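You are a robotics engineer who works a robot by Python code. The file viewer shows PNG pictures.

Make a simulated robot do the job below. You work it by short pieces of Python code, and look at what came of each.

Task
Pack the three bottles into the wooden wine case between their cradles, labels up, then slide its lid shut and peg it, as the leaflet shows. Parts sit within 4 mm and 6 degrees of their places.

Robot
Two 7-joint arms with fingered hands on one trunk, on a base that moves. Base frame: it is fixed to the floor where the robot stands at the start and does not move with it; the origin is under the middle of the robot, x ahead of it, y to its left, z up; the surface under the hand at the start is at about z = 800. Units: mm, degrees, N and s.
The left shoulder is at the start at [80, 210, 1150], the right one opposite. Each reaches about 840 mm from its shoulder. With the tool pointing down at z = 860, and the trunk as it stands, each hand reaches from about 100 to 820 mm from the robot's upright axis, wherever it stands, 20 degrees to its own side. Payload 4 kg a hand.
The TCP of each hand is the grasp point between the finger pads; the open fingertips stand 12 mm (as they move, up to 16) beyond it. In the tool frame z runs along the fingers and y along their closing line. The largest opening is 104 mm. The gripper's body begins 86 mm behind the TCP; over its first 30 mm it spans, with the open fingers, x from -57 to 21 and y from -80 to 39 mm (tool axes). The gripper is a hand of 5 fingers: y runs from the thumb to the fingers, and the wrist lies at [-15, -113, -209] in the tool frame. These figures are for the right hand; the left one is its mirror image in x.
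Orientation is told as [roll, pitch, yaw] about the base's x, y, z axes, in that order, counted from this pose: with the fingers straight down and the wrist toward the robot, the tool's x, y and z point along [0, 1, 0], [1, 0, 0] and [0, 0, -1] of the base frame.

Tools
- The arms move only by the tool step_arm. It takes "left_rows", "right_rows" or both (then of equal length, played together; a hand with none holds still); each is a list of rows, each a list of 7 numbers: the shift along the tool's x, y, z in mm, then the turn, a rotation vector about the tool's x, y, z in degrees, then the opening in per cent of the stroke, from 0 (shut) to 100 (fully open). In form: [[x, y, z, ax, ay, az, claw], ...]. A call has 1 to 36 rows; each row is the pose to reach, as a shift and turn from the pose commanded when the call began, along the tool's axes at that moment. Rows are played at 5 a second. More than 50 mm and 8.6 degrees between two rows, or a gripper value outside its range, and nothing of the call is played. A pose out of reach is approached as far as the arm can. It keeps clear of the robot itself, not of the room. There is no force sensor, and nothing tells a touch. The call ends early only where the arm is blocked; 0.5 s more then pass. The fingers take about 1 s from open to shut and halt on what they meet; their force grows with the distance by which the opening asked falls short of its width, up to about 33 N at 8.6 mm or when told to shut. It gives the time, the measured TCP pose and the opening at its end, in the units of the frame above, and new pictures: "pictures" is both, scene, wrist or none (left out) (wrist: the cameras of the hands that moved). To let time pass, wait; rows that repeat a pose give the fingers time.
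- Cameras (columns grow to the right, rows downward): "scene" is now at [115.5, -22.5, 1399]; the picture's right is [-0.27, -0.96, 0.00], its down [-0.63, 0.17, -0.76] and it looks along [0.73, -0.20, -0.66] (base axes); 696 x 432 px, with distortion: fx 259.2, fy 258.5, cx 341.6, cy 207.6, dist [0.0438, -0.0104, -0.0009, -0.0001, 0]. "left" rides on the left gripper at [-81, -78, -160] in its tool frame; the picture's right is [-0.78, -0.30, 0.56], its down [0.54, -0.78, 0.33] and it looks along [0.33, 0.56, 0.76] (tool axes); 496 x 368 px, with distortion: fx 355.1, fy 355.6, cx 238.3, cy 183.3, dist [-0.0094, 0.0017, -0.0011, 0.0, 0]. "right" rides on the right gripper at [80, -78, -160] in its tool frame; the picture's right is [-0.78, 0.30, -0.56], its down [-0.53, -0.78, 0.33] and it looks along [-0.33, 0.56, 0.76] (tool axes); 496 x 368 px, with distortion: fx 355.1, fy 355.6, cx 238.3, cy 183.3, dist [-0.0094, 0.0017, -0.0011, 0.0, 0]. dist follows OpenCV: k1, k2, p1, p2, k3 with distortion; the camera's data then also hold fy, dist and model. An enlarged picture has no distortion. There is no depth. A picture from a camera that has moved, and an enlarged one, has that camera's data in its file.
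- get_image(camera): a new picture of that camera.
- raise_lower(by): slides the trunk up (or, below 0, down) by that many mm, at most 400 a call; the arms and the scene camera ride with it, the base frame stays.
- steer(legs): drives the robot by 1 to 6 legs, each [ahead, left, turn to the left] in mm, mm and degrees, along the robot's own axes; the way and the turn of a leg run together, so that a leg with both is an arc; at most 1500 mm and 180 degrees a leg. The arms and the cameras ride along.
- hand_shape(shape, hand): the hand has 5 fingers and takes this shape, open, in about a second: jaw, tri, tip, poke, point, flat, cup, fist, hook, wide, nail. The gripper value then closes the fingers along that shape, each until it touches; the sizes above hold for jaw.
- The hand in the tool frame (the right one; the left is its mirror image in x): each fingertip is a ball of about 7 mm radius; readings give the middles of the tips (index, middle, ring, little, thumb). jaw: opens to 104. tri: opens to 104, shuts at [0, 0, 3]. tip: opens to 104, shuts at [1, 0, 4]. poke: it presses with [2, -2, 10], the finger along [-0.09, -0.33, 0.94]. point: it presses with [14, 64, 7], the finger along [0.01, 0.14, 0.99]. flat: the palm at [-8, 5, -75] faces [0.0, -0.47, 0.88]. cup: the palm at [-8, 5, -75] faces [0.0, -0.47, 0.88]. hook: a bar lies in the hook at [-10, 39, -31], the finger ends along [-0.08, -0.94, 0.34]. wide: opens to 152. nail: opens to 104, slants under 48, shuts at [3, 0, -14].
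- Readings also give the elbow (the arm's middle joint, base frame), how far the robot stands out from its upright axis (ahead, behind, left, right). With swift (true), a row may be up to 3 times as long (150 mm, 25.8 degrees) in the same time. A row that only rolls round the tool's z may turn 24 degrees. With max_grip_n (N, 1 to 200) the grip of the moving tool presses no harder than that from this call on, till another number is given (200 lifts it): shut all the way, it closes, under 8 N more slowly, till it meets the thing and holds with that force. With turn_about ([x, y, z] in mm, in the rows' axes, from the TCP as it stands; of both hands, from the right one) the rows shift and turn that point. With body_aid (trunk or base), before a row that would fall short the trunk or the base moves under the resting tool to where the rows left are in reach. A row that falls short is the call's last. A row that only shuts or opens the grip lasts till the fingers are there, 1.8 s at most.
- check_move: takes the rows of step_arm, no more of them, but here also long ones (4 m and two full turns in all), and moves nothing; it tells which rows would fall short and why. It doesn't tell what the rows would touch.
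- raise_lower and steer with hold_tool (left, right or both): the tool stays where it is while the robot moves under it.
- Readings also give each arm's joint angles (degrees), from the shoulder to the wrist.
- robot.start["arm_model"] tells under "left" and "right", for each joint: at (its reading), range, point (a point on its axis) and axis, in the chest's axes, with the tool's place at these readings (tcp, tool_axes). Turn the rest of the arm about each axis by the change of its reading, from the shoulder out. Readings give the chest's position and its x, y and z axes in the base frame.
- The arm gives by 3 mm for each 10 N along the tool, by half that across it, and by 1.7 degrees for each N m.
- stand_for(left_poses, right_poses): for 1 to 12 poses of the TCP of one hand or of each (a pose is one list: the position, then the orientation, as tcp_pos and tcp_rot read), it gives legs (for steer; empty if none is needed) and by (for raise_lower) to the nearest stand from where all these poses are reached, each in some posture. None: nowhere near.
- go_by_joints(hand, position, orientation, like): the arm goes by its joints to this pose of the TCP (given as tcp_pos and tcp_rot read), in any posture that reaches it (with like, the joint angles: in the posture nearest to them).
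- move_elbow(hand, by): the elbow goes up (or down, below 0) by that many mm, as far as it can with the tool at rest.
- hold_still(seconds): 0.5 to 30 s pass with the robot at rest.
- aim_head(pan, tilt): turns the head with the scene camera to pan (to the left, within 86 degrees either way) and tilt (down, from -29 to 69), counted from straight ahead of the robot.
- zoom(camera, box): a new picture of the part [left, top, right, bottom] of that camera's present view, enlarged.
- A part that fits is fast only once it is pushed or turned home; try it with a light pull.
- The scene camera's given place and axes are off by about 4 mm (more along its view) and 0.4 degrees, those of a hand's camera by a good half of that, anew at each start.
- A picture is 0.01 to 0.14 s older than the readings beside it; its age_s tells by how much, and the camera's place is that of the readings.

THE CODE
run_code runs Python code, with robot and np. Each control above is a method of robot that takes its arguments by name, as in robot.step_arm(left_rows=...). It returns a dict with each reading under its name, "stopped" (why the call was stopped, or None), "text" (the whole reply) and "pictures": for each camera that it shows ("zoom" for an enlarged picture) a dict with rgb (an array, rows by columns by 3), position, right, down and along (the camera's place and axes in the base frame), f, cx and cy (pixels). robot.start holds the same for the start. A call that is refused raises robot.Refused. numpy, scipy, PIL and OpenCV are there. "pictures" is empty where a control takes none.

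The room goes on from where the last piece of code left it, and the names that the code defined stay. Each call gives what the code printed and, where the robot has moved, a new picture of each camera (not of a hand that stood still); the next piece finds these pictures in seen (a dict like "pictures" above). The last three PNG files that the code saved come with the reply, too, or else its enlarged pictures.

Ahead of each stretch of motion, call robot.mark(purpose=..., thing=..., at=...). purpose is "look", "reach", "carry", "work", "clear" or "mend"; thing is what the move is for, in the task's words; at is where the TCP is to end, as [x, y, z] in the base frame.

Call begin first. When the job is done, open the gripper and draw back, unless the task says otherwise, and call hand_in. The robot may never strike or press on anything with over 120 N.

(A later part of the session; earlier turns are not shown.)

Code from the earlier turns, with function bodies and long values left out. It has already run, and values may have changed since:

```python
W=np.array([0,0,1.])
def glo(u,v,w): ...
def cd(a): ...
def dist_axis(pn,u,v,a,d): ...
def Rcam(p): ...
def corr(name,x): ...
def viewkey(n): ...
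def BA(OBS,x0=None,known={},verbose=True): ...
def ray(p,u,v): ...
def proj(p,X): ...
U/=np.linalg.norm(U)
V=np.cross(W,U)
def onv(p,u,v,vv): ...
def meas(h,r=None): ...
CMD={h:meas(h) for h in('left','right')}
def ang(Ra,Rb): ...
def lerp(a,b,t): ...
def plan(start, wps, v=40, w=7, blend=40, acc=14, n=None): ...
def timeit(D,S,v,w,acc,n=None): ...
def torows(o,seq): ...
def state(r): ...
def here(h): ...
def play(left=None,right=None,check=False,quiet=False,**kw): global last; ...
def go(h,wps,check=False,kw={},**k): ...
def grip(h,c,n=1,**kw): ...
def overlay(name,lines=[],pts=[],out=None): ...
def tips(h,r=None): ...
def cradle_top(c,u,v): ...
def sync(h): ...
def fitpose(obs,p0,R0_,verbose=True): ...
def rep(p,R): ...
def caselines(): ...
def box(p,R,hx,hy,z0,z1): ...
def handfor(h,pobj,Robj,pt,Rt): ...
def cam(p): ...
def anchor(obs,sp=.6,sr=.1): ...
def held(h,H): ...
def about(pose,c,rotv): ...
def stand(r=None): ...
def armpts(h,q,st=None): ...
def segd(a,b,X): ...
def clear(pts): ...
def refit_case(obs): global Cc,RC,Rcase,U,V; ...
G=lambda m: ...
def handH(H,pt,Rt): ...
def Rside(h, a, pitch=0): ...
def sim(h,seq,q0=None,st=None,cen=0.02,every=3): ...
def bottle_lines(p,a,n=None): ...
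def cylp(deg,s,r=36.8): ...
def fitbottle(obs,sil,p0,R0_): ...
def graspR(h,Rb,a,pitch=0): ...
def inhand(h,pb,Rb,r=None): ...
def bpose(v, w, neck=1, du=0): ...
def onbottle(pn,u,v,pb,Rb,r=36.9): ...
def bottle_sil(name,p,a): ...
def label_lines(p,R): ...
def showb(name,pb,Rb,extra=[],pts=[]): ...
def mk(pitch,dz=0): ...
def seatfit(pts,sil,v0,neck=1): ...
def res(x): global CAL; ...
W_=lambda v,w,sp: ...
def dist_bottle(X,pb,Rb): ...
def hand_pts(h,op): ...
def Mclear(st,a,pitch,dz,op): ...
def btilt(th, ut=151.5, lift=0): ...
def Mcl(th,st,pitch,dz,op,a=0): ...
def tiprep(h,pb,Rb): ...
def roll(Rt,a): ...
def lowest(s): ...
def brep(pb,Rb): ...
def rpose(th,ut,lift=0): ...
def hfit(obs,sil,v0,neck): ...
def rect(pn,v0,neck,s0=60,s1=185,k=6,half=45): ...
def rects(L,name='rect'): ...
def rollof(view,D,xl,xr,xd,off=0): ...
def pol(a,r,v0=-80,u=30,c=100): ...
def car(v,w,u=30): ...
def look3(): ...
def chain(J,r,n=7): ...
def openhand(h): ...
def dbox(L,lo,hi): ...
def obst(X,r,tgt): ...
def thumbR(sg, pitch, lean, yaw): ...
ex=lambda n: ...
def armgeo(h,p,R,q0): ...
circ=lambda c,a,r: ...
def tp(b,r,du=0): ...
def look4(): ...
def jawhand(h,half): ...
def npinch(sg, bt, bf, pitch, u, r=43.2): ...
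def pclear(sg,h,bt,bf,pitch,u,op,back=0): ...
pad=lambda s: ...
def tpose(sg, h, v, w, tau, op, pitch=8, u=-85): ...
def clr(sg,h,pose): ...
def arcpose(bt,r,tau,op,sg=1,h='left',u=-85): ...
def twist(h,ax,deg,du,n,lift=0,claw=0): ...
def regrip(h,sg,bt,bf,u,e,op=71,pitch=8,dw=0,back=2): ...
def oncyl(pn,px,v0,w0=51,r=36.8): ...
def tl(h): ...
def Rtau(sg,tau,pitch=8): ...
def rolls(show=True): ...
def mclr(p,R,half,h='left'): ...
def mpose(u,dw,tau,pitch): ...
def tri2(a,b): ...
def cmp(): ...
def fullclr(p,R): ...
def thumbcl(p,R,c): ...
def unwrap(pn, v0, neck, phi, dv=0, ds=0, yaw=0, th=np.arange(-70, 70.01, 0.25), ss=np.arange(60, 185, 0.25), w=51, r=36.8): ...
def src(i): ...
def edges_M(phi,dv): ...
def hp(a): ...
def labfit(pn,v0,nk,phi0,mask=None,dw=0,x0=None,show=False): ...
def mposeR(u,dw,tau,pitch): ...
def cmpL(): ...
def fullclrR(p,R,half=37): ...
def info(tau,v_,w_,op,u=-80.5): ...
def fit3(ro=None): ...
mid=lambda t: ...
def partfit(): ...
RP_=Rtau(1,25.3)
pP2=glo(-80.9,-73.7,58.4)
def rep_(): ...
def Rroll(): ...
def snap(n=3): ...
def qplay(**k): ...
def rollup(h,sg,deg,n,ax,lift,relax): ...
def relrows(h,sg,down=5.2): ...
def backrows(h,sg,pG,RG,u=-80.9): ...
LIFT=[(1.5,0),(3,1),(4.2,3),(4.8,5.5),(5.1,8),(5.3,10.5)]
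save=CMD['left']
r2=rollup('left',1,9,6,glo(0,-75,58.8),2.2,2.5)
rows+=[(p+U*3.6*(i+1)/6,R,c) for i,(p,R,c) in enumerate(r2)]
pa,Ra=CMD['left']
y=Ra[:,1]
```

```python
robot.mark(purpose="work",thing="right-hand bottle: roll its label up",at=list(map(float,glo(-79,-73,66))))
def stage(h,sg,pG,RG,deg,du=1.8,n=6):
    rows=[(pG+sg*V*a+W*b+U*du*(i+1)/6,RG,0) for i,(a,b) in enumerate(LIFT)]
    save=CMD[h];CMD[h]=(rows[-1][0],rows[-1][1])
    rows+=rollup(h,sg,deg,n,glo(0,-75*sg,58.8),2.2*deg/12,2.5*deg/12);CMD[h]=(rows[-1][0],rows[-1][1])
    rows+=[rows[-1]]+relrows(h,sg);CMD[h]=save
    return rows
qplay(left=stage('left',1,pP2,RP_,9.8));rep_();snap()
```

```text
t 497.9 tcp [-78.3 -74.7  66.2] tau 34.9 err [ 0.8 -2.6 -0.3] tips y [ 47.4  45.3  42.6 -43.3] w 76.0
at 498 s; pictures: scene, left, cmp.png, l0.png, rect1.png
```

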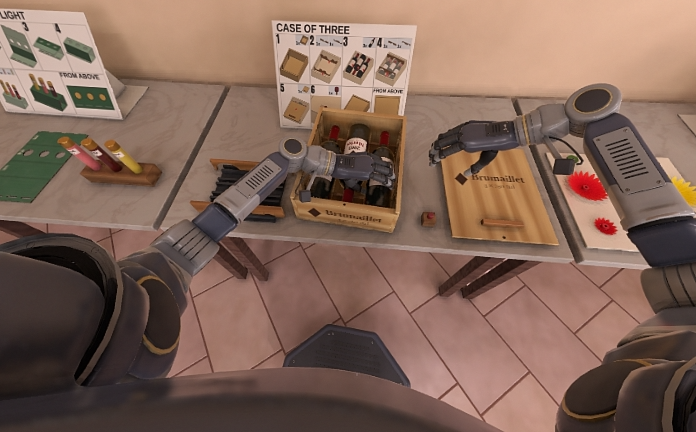

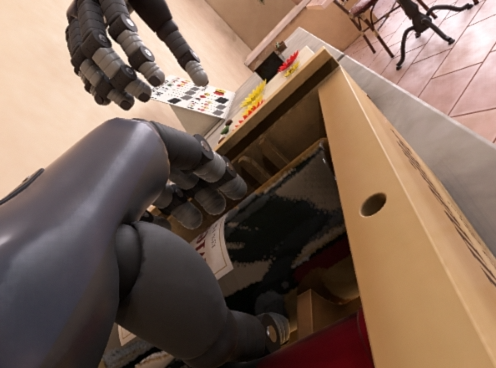

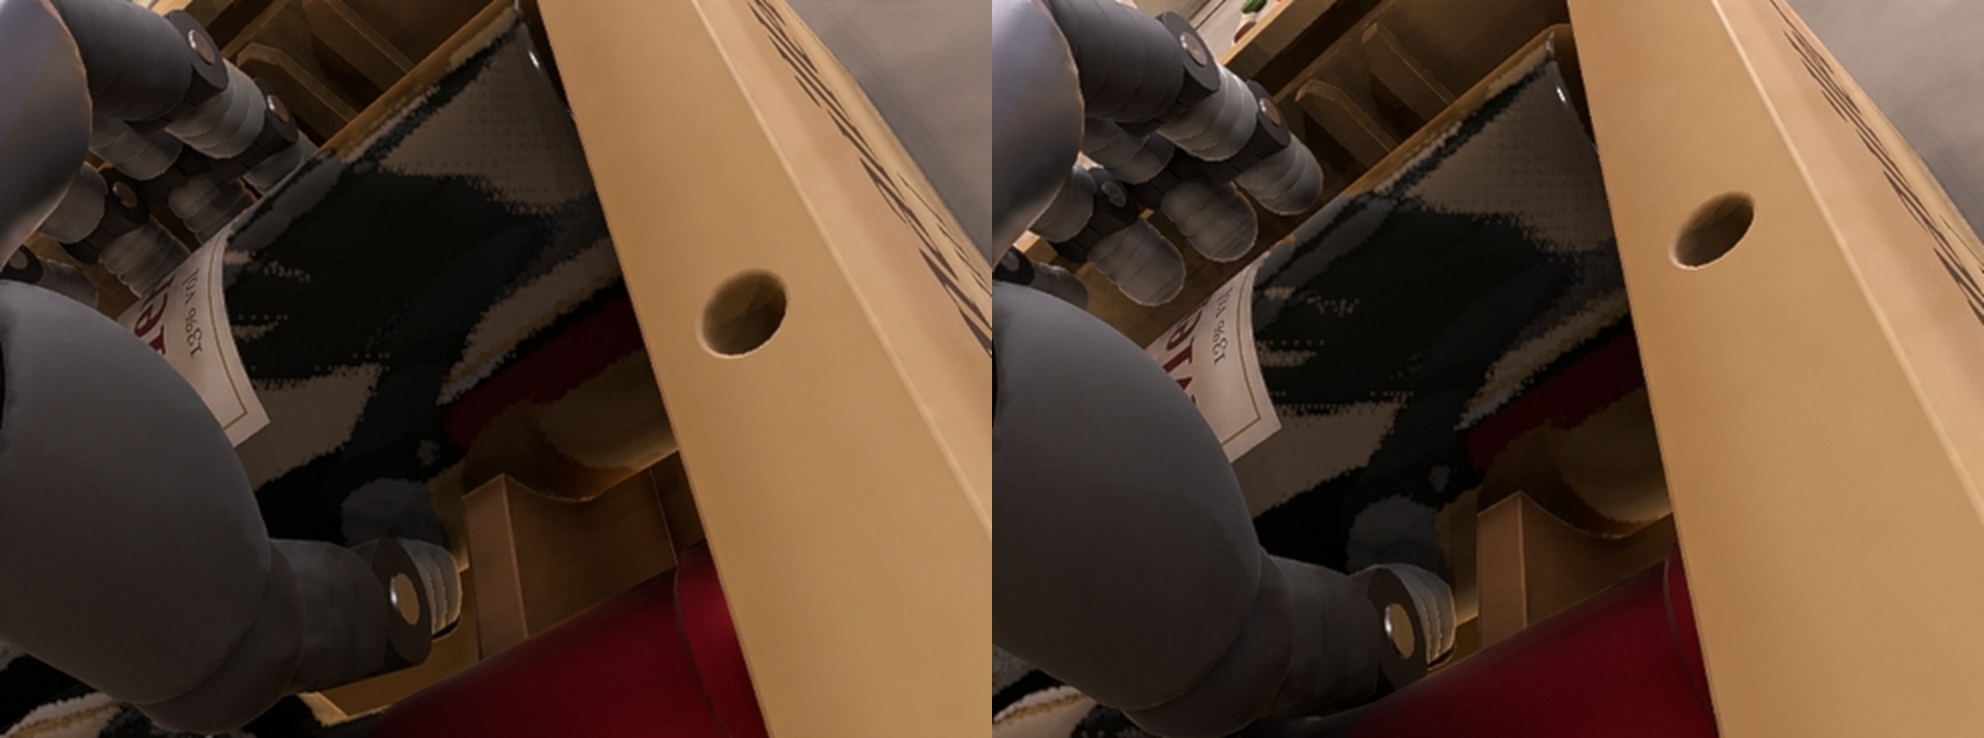

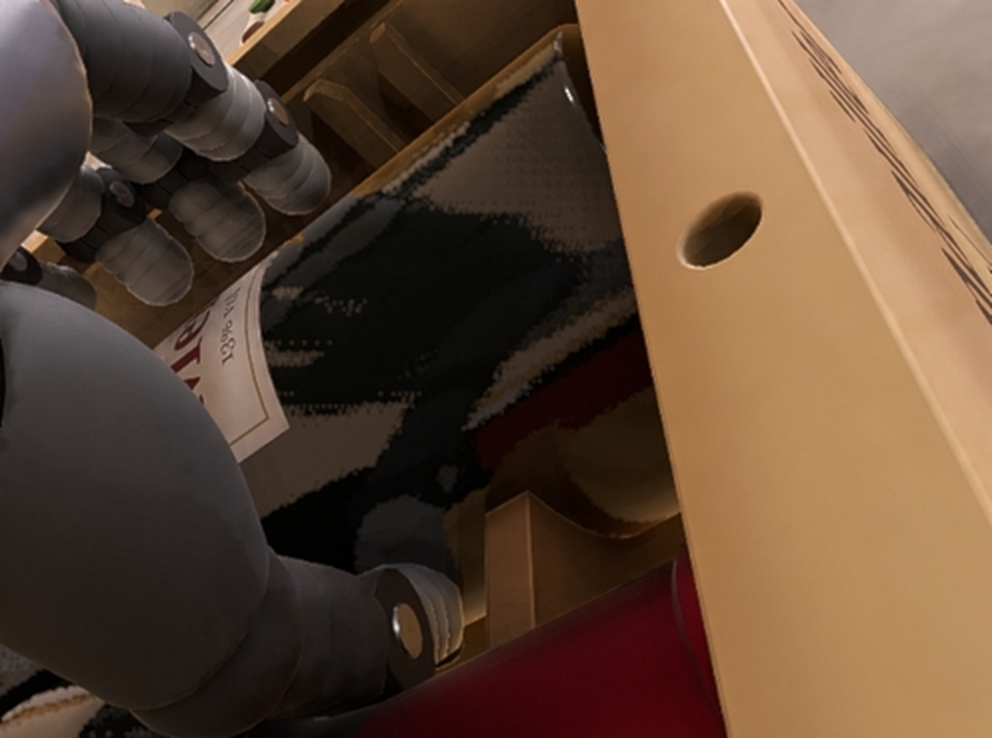

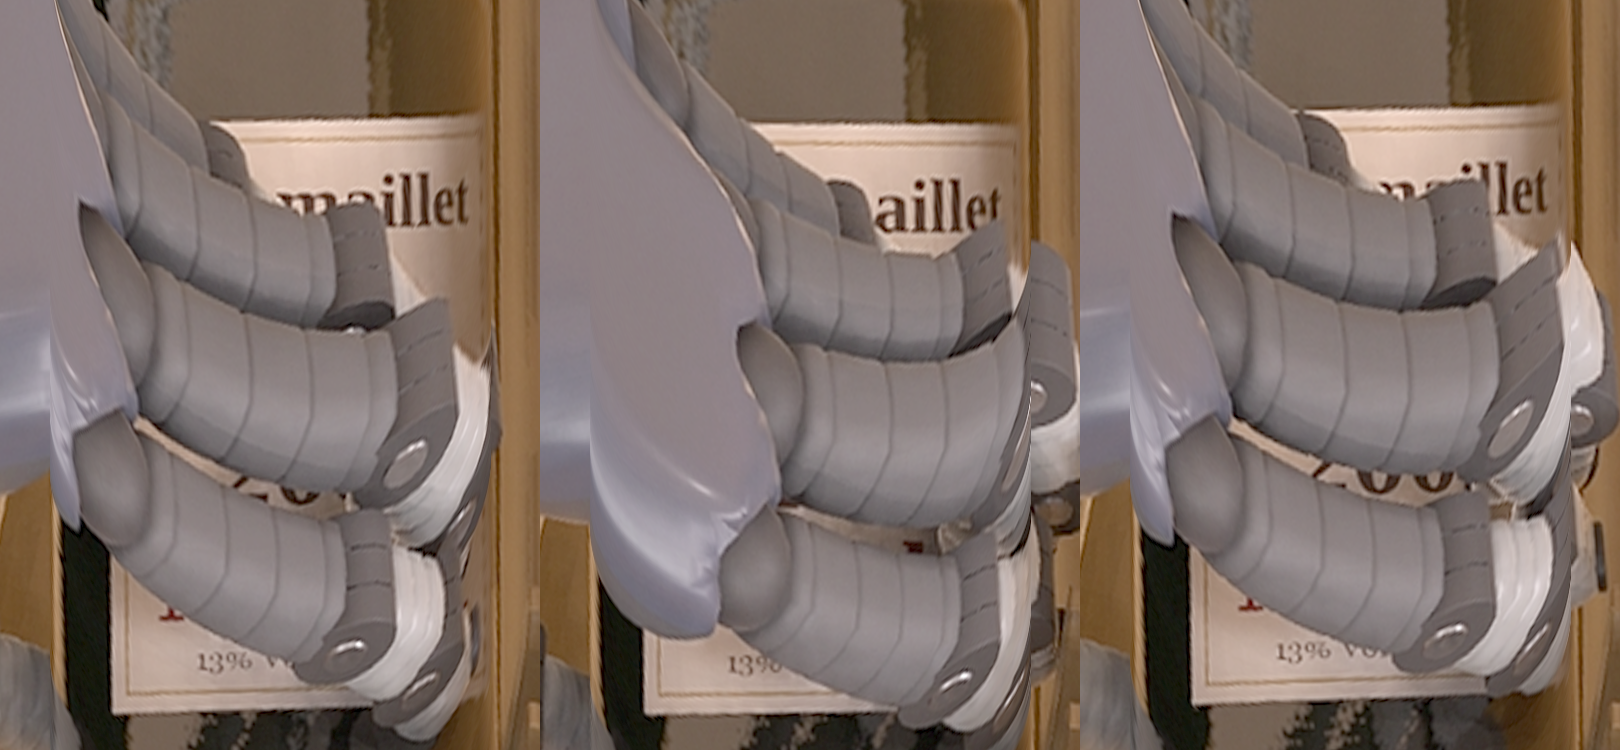

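```python
robot.mark(purpose="mend",thing="right-hand bottle: roll its label up",at=list(map(float,pP2)))
qplay(left=backrows('left',1,pP2,RP_)+[(pP2,RP_,0)]*4);rep_();snap()
def hand_roll(nm='l1'):
    pass
partfit()
```

```text
t 500.5 tcp [-78.8 -71.8  59.6] tau 25.6 err [2.1 1.9 1.2] tips y [ 41.8  40.9  38.2 -36.8] w 55.0
500.5 [((array([ 6.3 , -0.11, -0.09,  0.48]), 0.256), 159860), ((array([ 5.25,  0.41, -0.42,  0.29]), 0.354), 91602)]
at 501 s; pictures: scene, left, rect1.png, s2.png, s3.png
```

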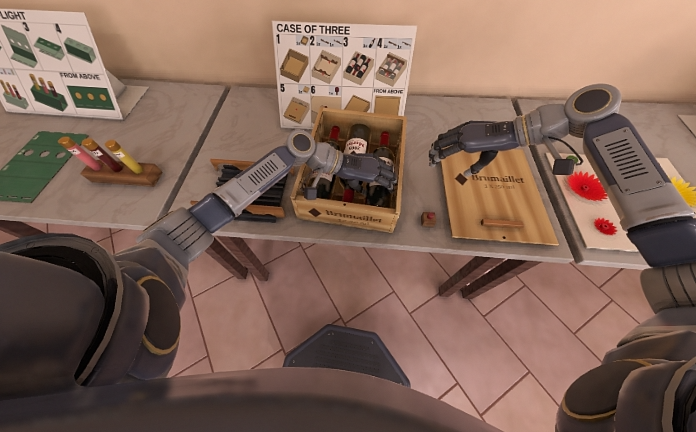

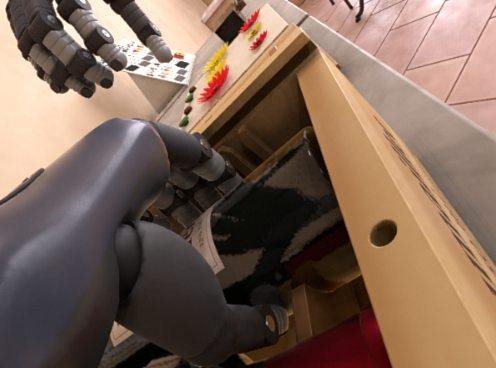

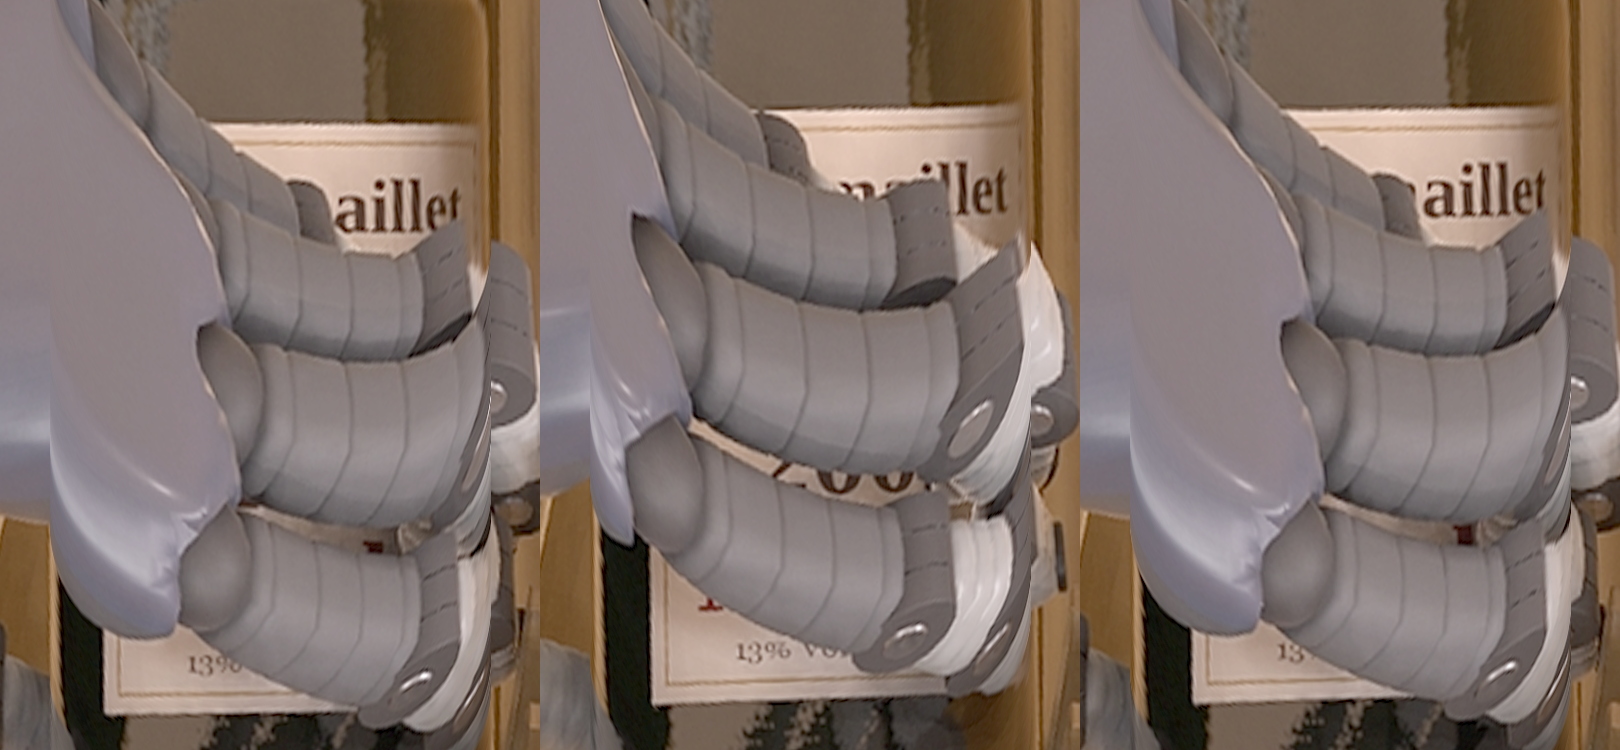

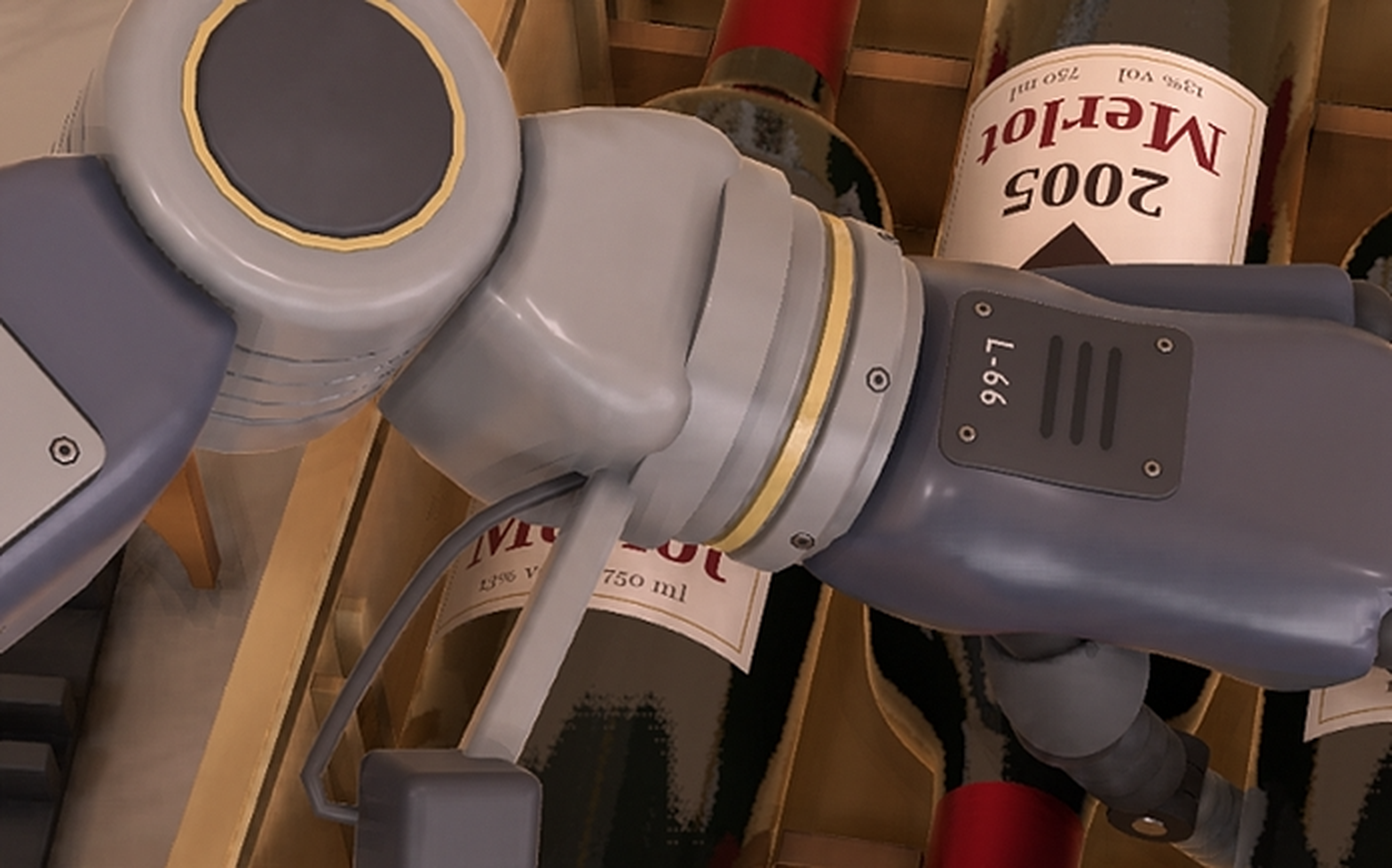

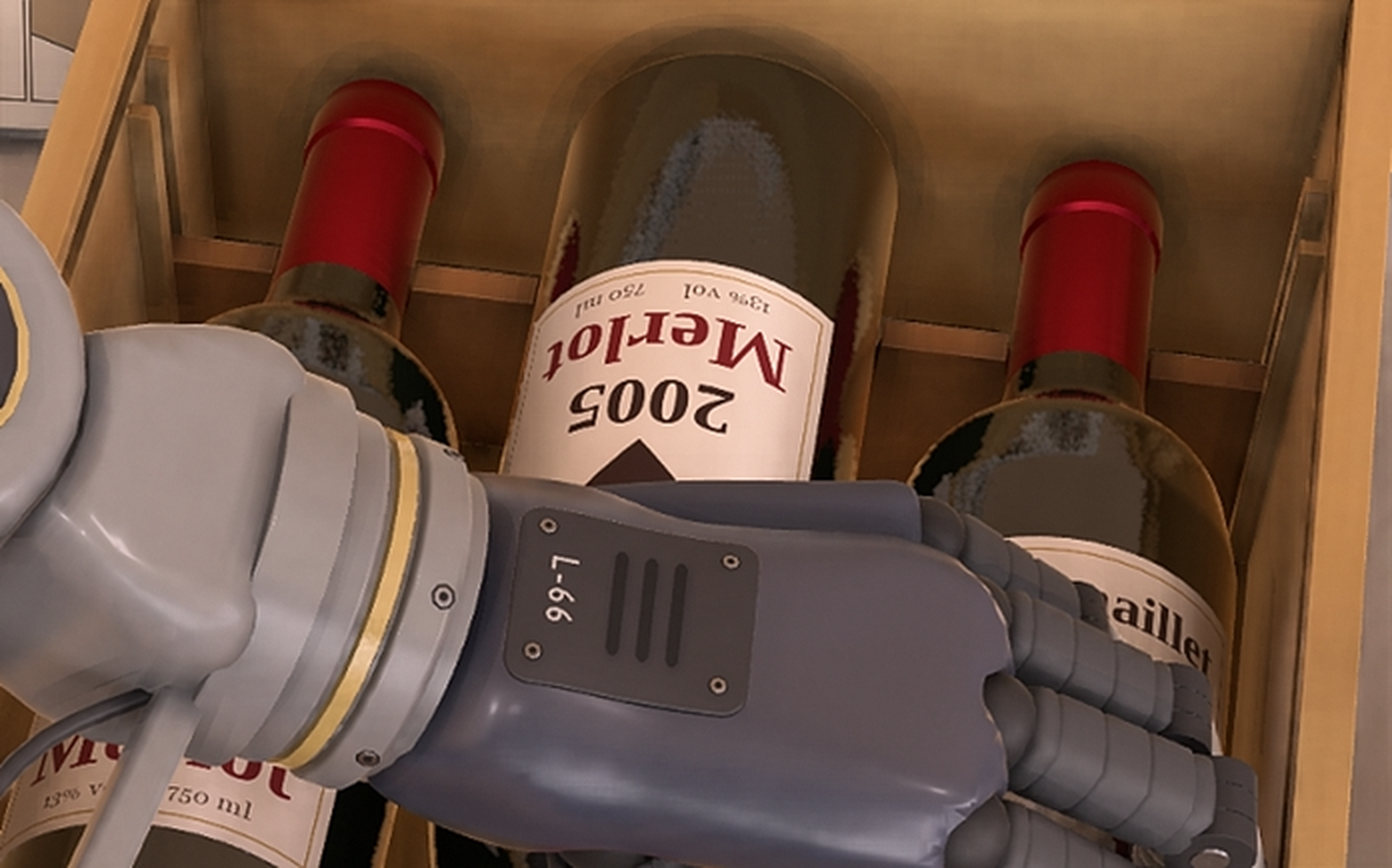

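```python
robot.mark(purpose="mend",thing="right-hand bottle: roll its label up",at=list(map(float,glo(-80.9,-70,66))))
qplay(left=[(pP2+V*a*1.12+W*b,RP_,0) for a,b in LIFT]);rep_();snap()
```

```text
t 502.1 tcp [-81.2 -70.7  62.7] tau 25.2 err [-0.3 -3.  -6.2] tips y [ 41.2  40.1  37.  -34.9] w 52.8
at 502 s; pictures: scene, cmp.png, l0.png, rect1.png
```

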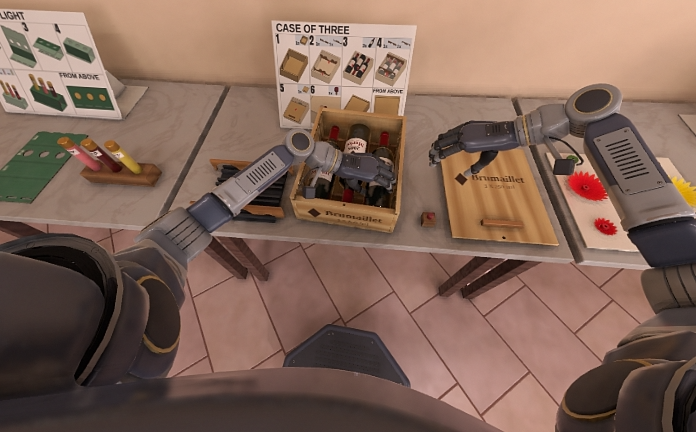

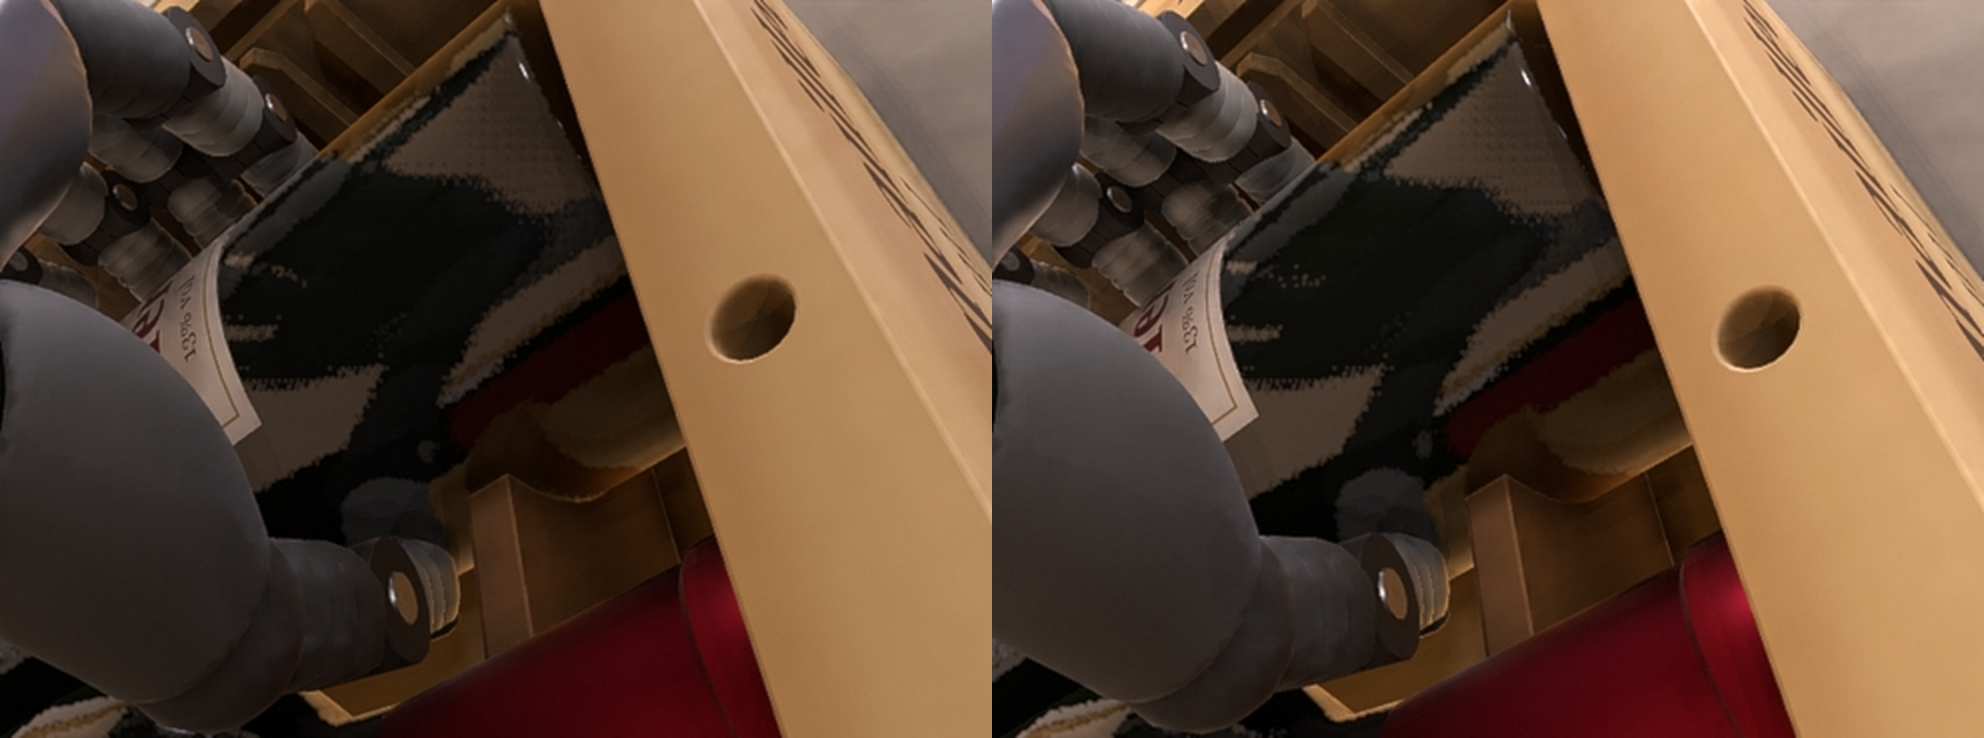

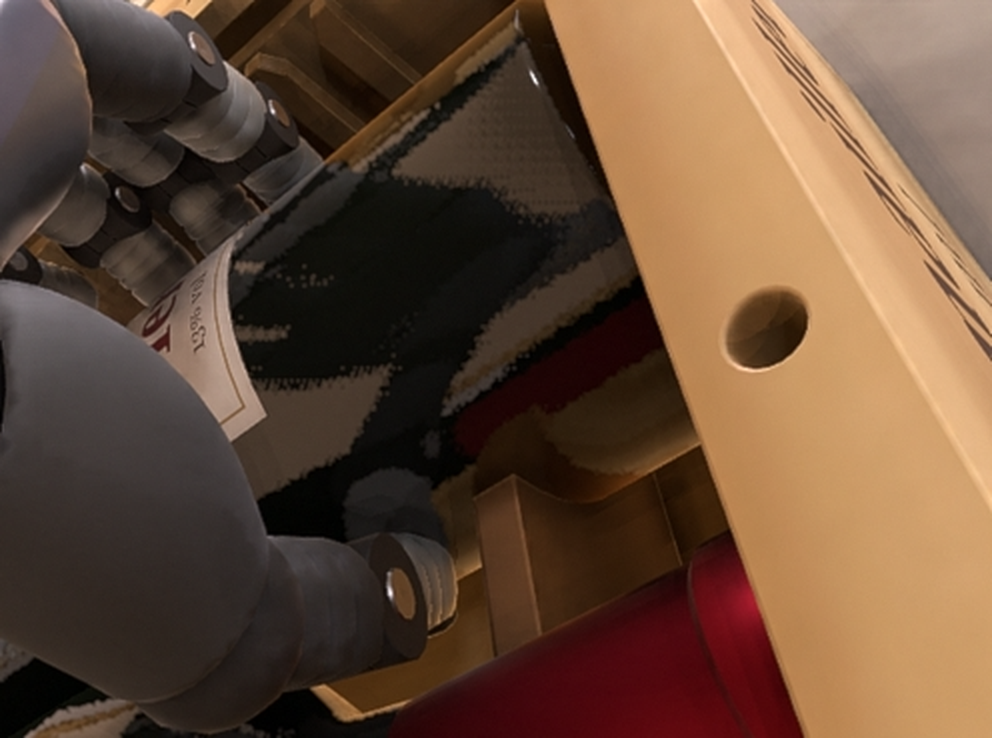

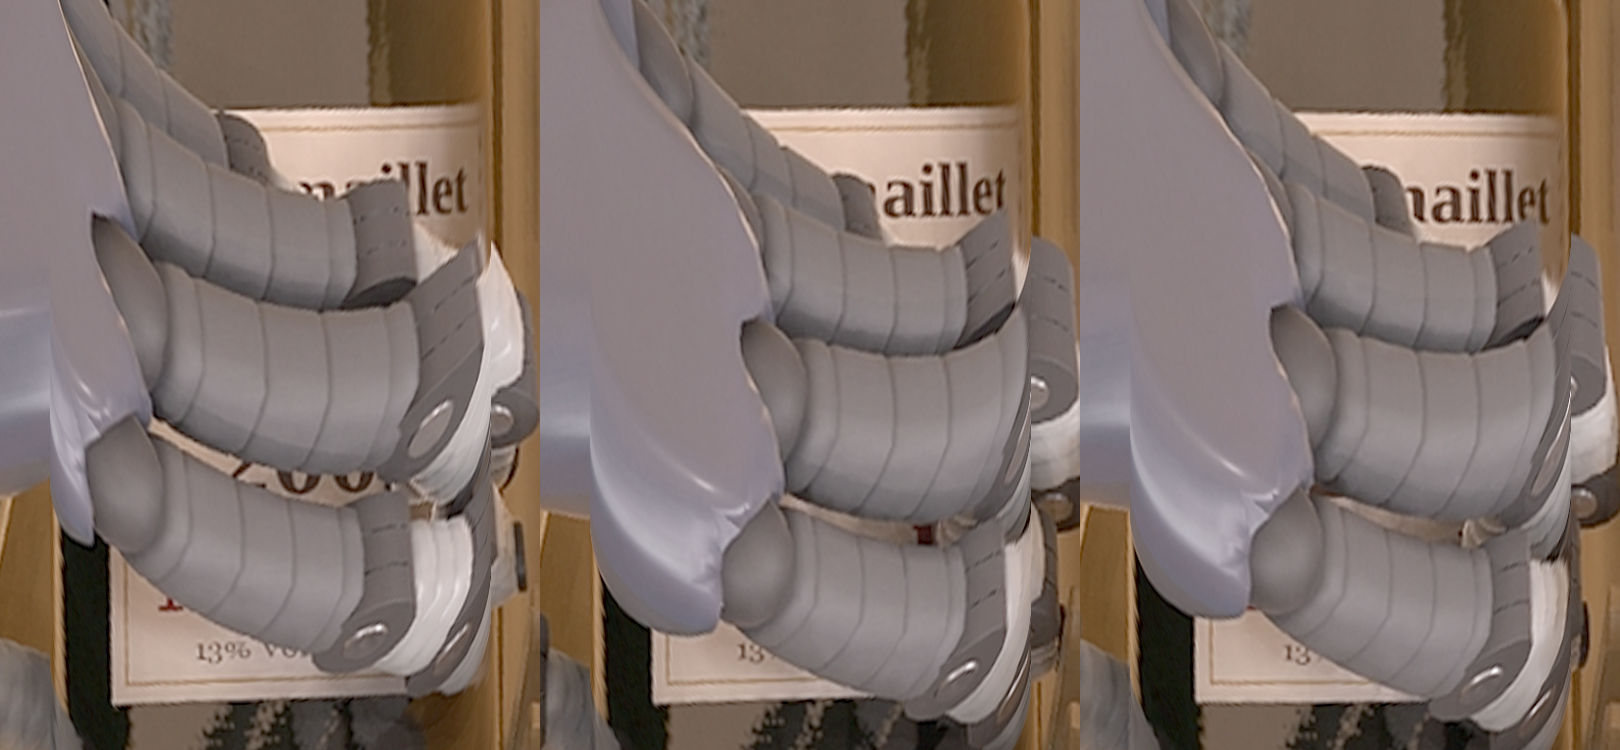

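```python
qplay(left=rollup('left',1,12,7,glo(0,-75,58.8),1.0,2.0));rep_();snap()
```

```text
t 503.9 tcp [-80.7 -68.2  66.2] tau 36.0 err [ 0.2 -0.4 -2. ] tips y [ 37.3  37.   34.  -34.9] w 48.0
at 504 s; pictures: scene, left, cmp.png, l0.png, rect1.png
```

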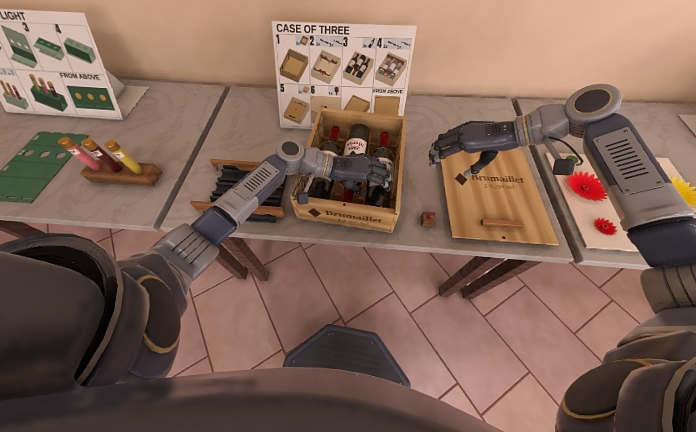

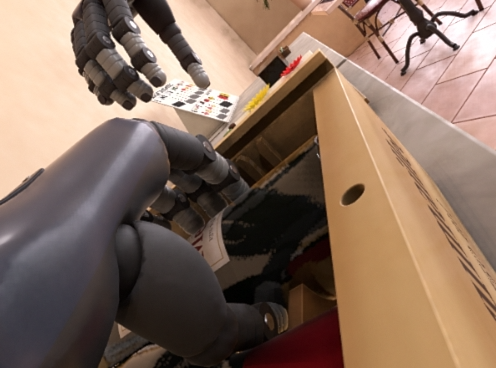

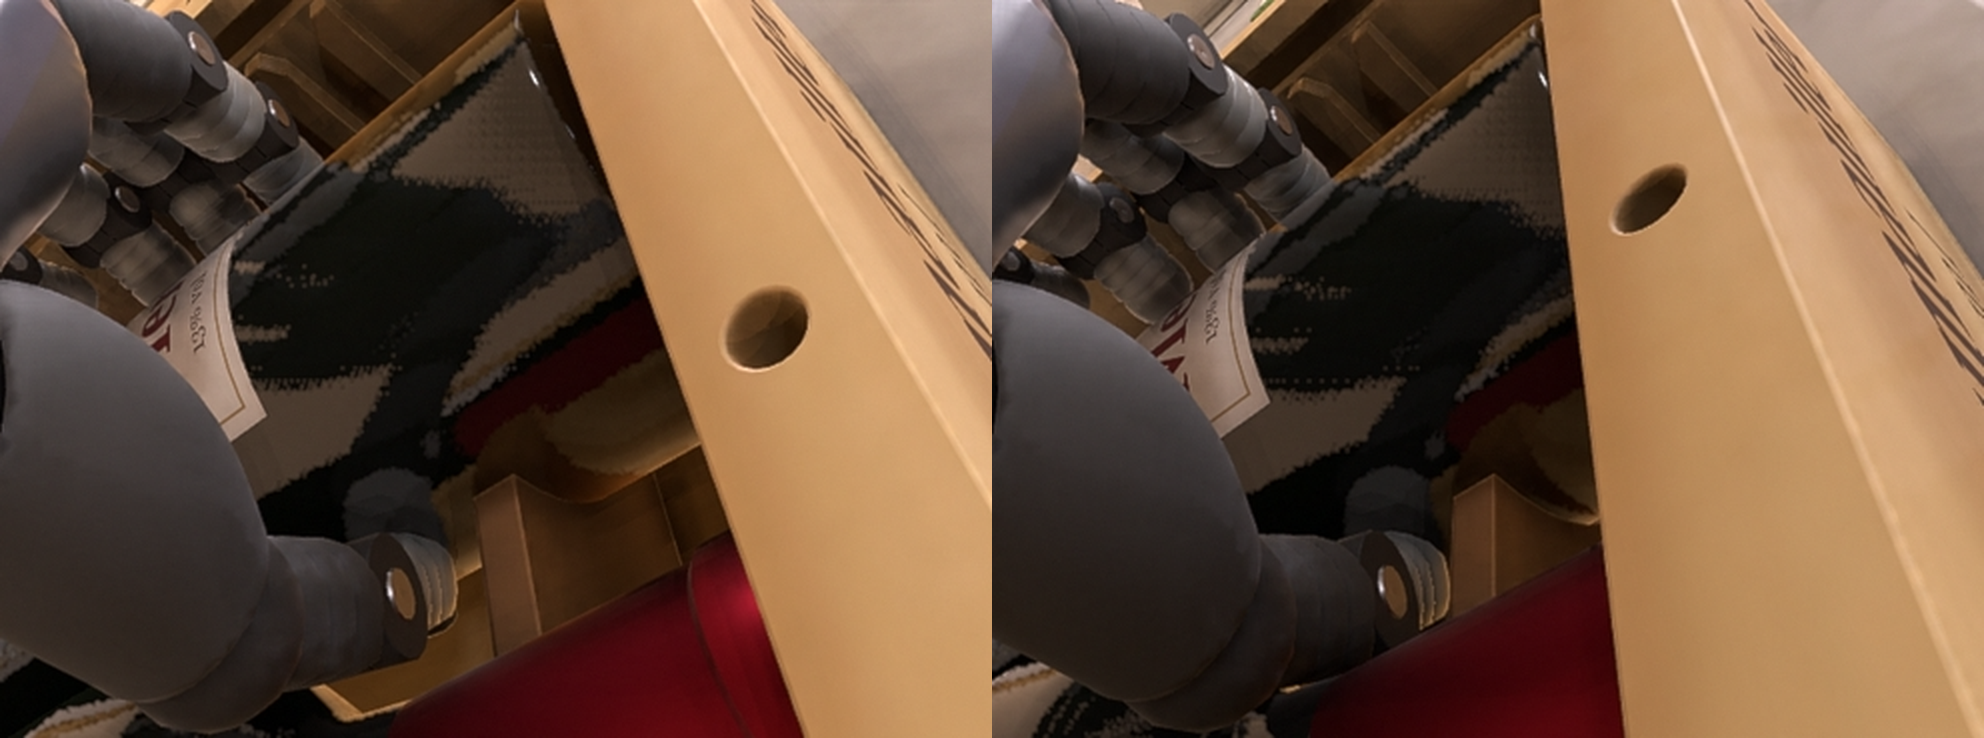

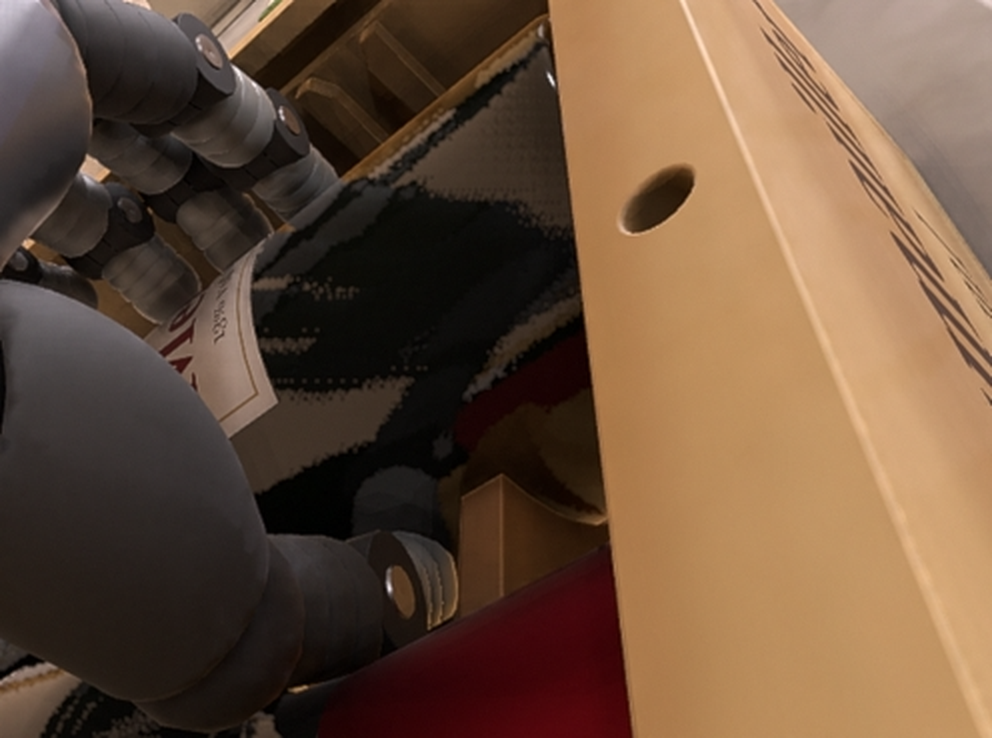

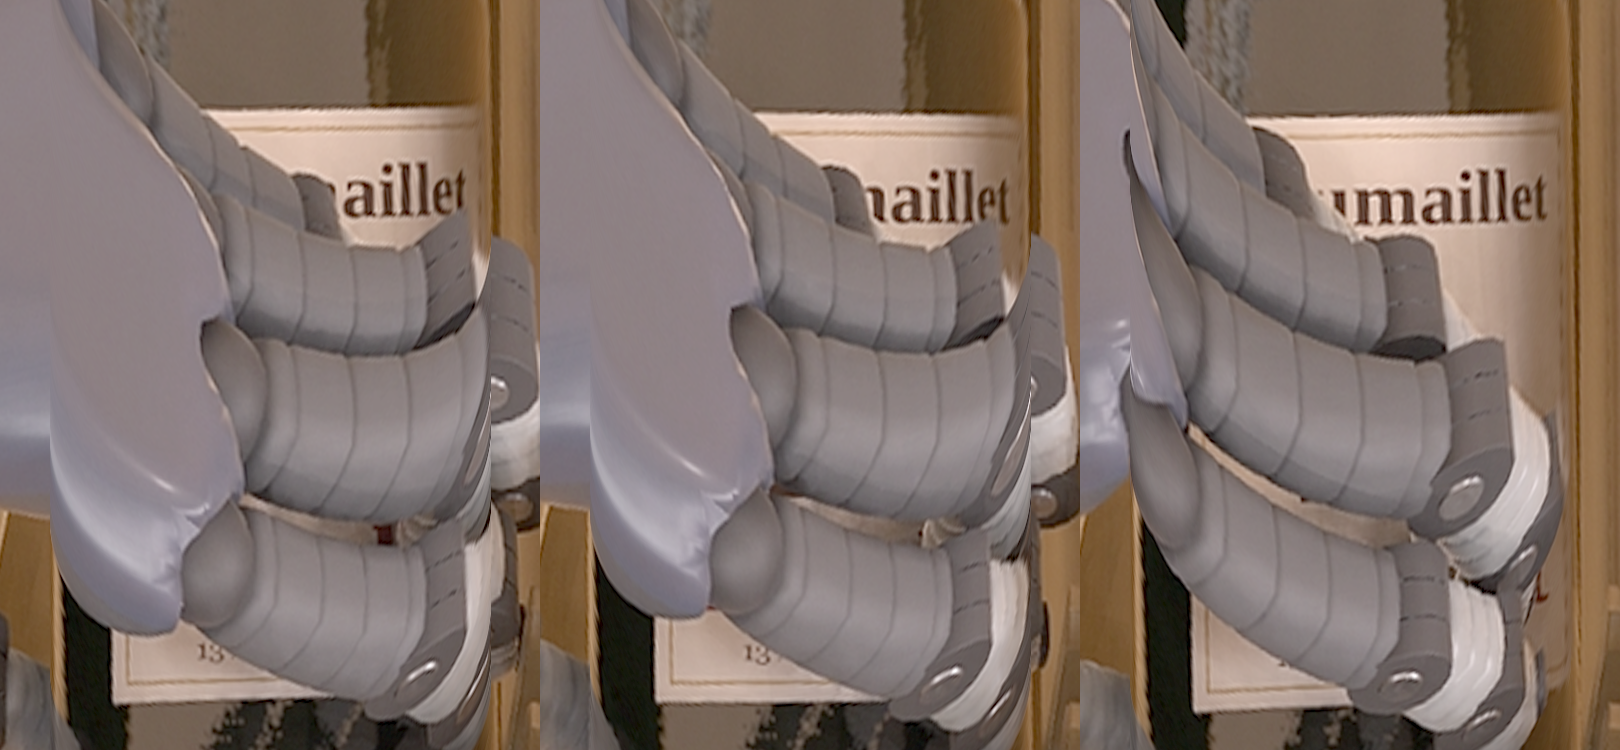

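```python
np.set_printoptions(precision=1,suppress=True)
for tau in (25.3,27,29):
  for v_,w_ in ((72.4,58.2),(73.7,58.4),(74.5,57),(75.5,56),(74,55.5),(76,54.5)):
    print(tau,v_,w_,info(tau,v_,w_,69),info(tau,v_,w_,63))
partfit()
```

```text
25.3 72.4 58.2 [ 0.4  1.5  3.3 -4.5 16.7 34. ] [ 1.9  3.6  0.2 -7.5 16.1 34.8]
25.3 73.7 58.4 [ 1.5  0.2  2.  -3.4 16.9 33.2] [ 3.   2.3 -1.1 -6.3 16.3 33.9]
25.3 74.5 57 [ 1.8 -0.6  1.7 -3.6 18.9 31. ] [ 3.2  1.5 -1.4 -6.4 18.4 31.4]
25.3 75.5 56 [ 2.3 -1.6  1.1 -3.4 20.5 29. ] [ 3.6  0.5 -2.  -6.1 20.1 29.4]
25.3 74 55.5 [ 0.9 -0.1  2.7 -4.9 20.4 29.5] [ 2.2  2.  -0.4 -7.7 20.1 29.8]
25.3 76 54.5 [ 2.2 -2.1  1.2 -4.  22.5 26.9] [ 3.4 -0.  -2.  -6.5 22.3 27. ]
27 72.4 58.2 [-0.1  2.6  3.1 -4.2 18.2 35.8] [ 1.3  4.6 -0.  -7.2 17.6 36.6]
27 73.7 58.4 [ 1.   1.3  1.8 -3.1 18.5 35. ] [ 2.4  3.3 -1.3 -6.  17.8 35.6]
27 74.5 57 [ 1.2  0.5  1.5 -3.4 20.5 32.7] [ 2.4  2.5 -1.6 -6.2 20.  33.2]
27 75.5 56 [ 1.6 -0.5  0.9 -3.2 22.1 30.8] [ 2.9  1.5 -2.2 -5.9 21.7 31.1]
27 74 55.5 [ 0.2  1.   2.5 -4.7 22.  31.3] [ 1.5  3.  -0.6 -7.4 21.6 31.7]
27 76 54.5 [ 1.5 -1.   1.  -3.8 24.1 28.6] [ 2.7  1.  -2.1 -6.3 23.9 28.8]
29 72.4 58.2 [-0.9  3.6  2.7 -3.9 20.  37.9] [ 0.4  5.8 -0.4 -6.9 19.3 38.6]
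29 73.7 58.4 [ 0.2  2.3  1.4 -2.8 20.3 37. ] [ 1.5  4.5 -1.6 -5.7 19.7 37.7]
29 74.5 57 [ 0.4  1.5  1.2 -3.1 22.3 34.8] [ 1.6  3.7 -1.9 -5.9 21.8 35.3]
29 75.5 56 [ 0.8  0.5  0.7 -3.  24.  32.9] [ 1.9  2.7 -2.4 -5.7 23.6 33.2]
29 74 55.5 [-0.6  2.   2.2 -4.5 23.8 33.4] [ 0.5  4.2 -0.9 -7.1 23.4 33.8]
29 76 54.5 [ 0.6 -0.   0.9 -3.6 26.  30.7] [ 1.7  2.2 -2.3 -6.2 25.8 30.9]
503.9 [((array([4.5, 2.5, 0.5, 1.7]), 0.308), 113942), ((array([ 5.4,  0.7, -0.4,  0.2]), 0.355), 102375)]
at 504 s; pictures: s2.png, s3.png
```

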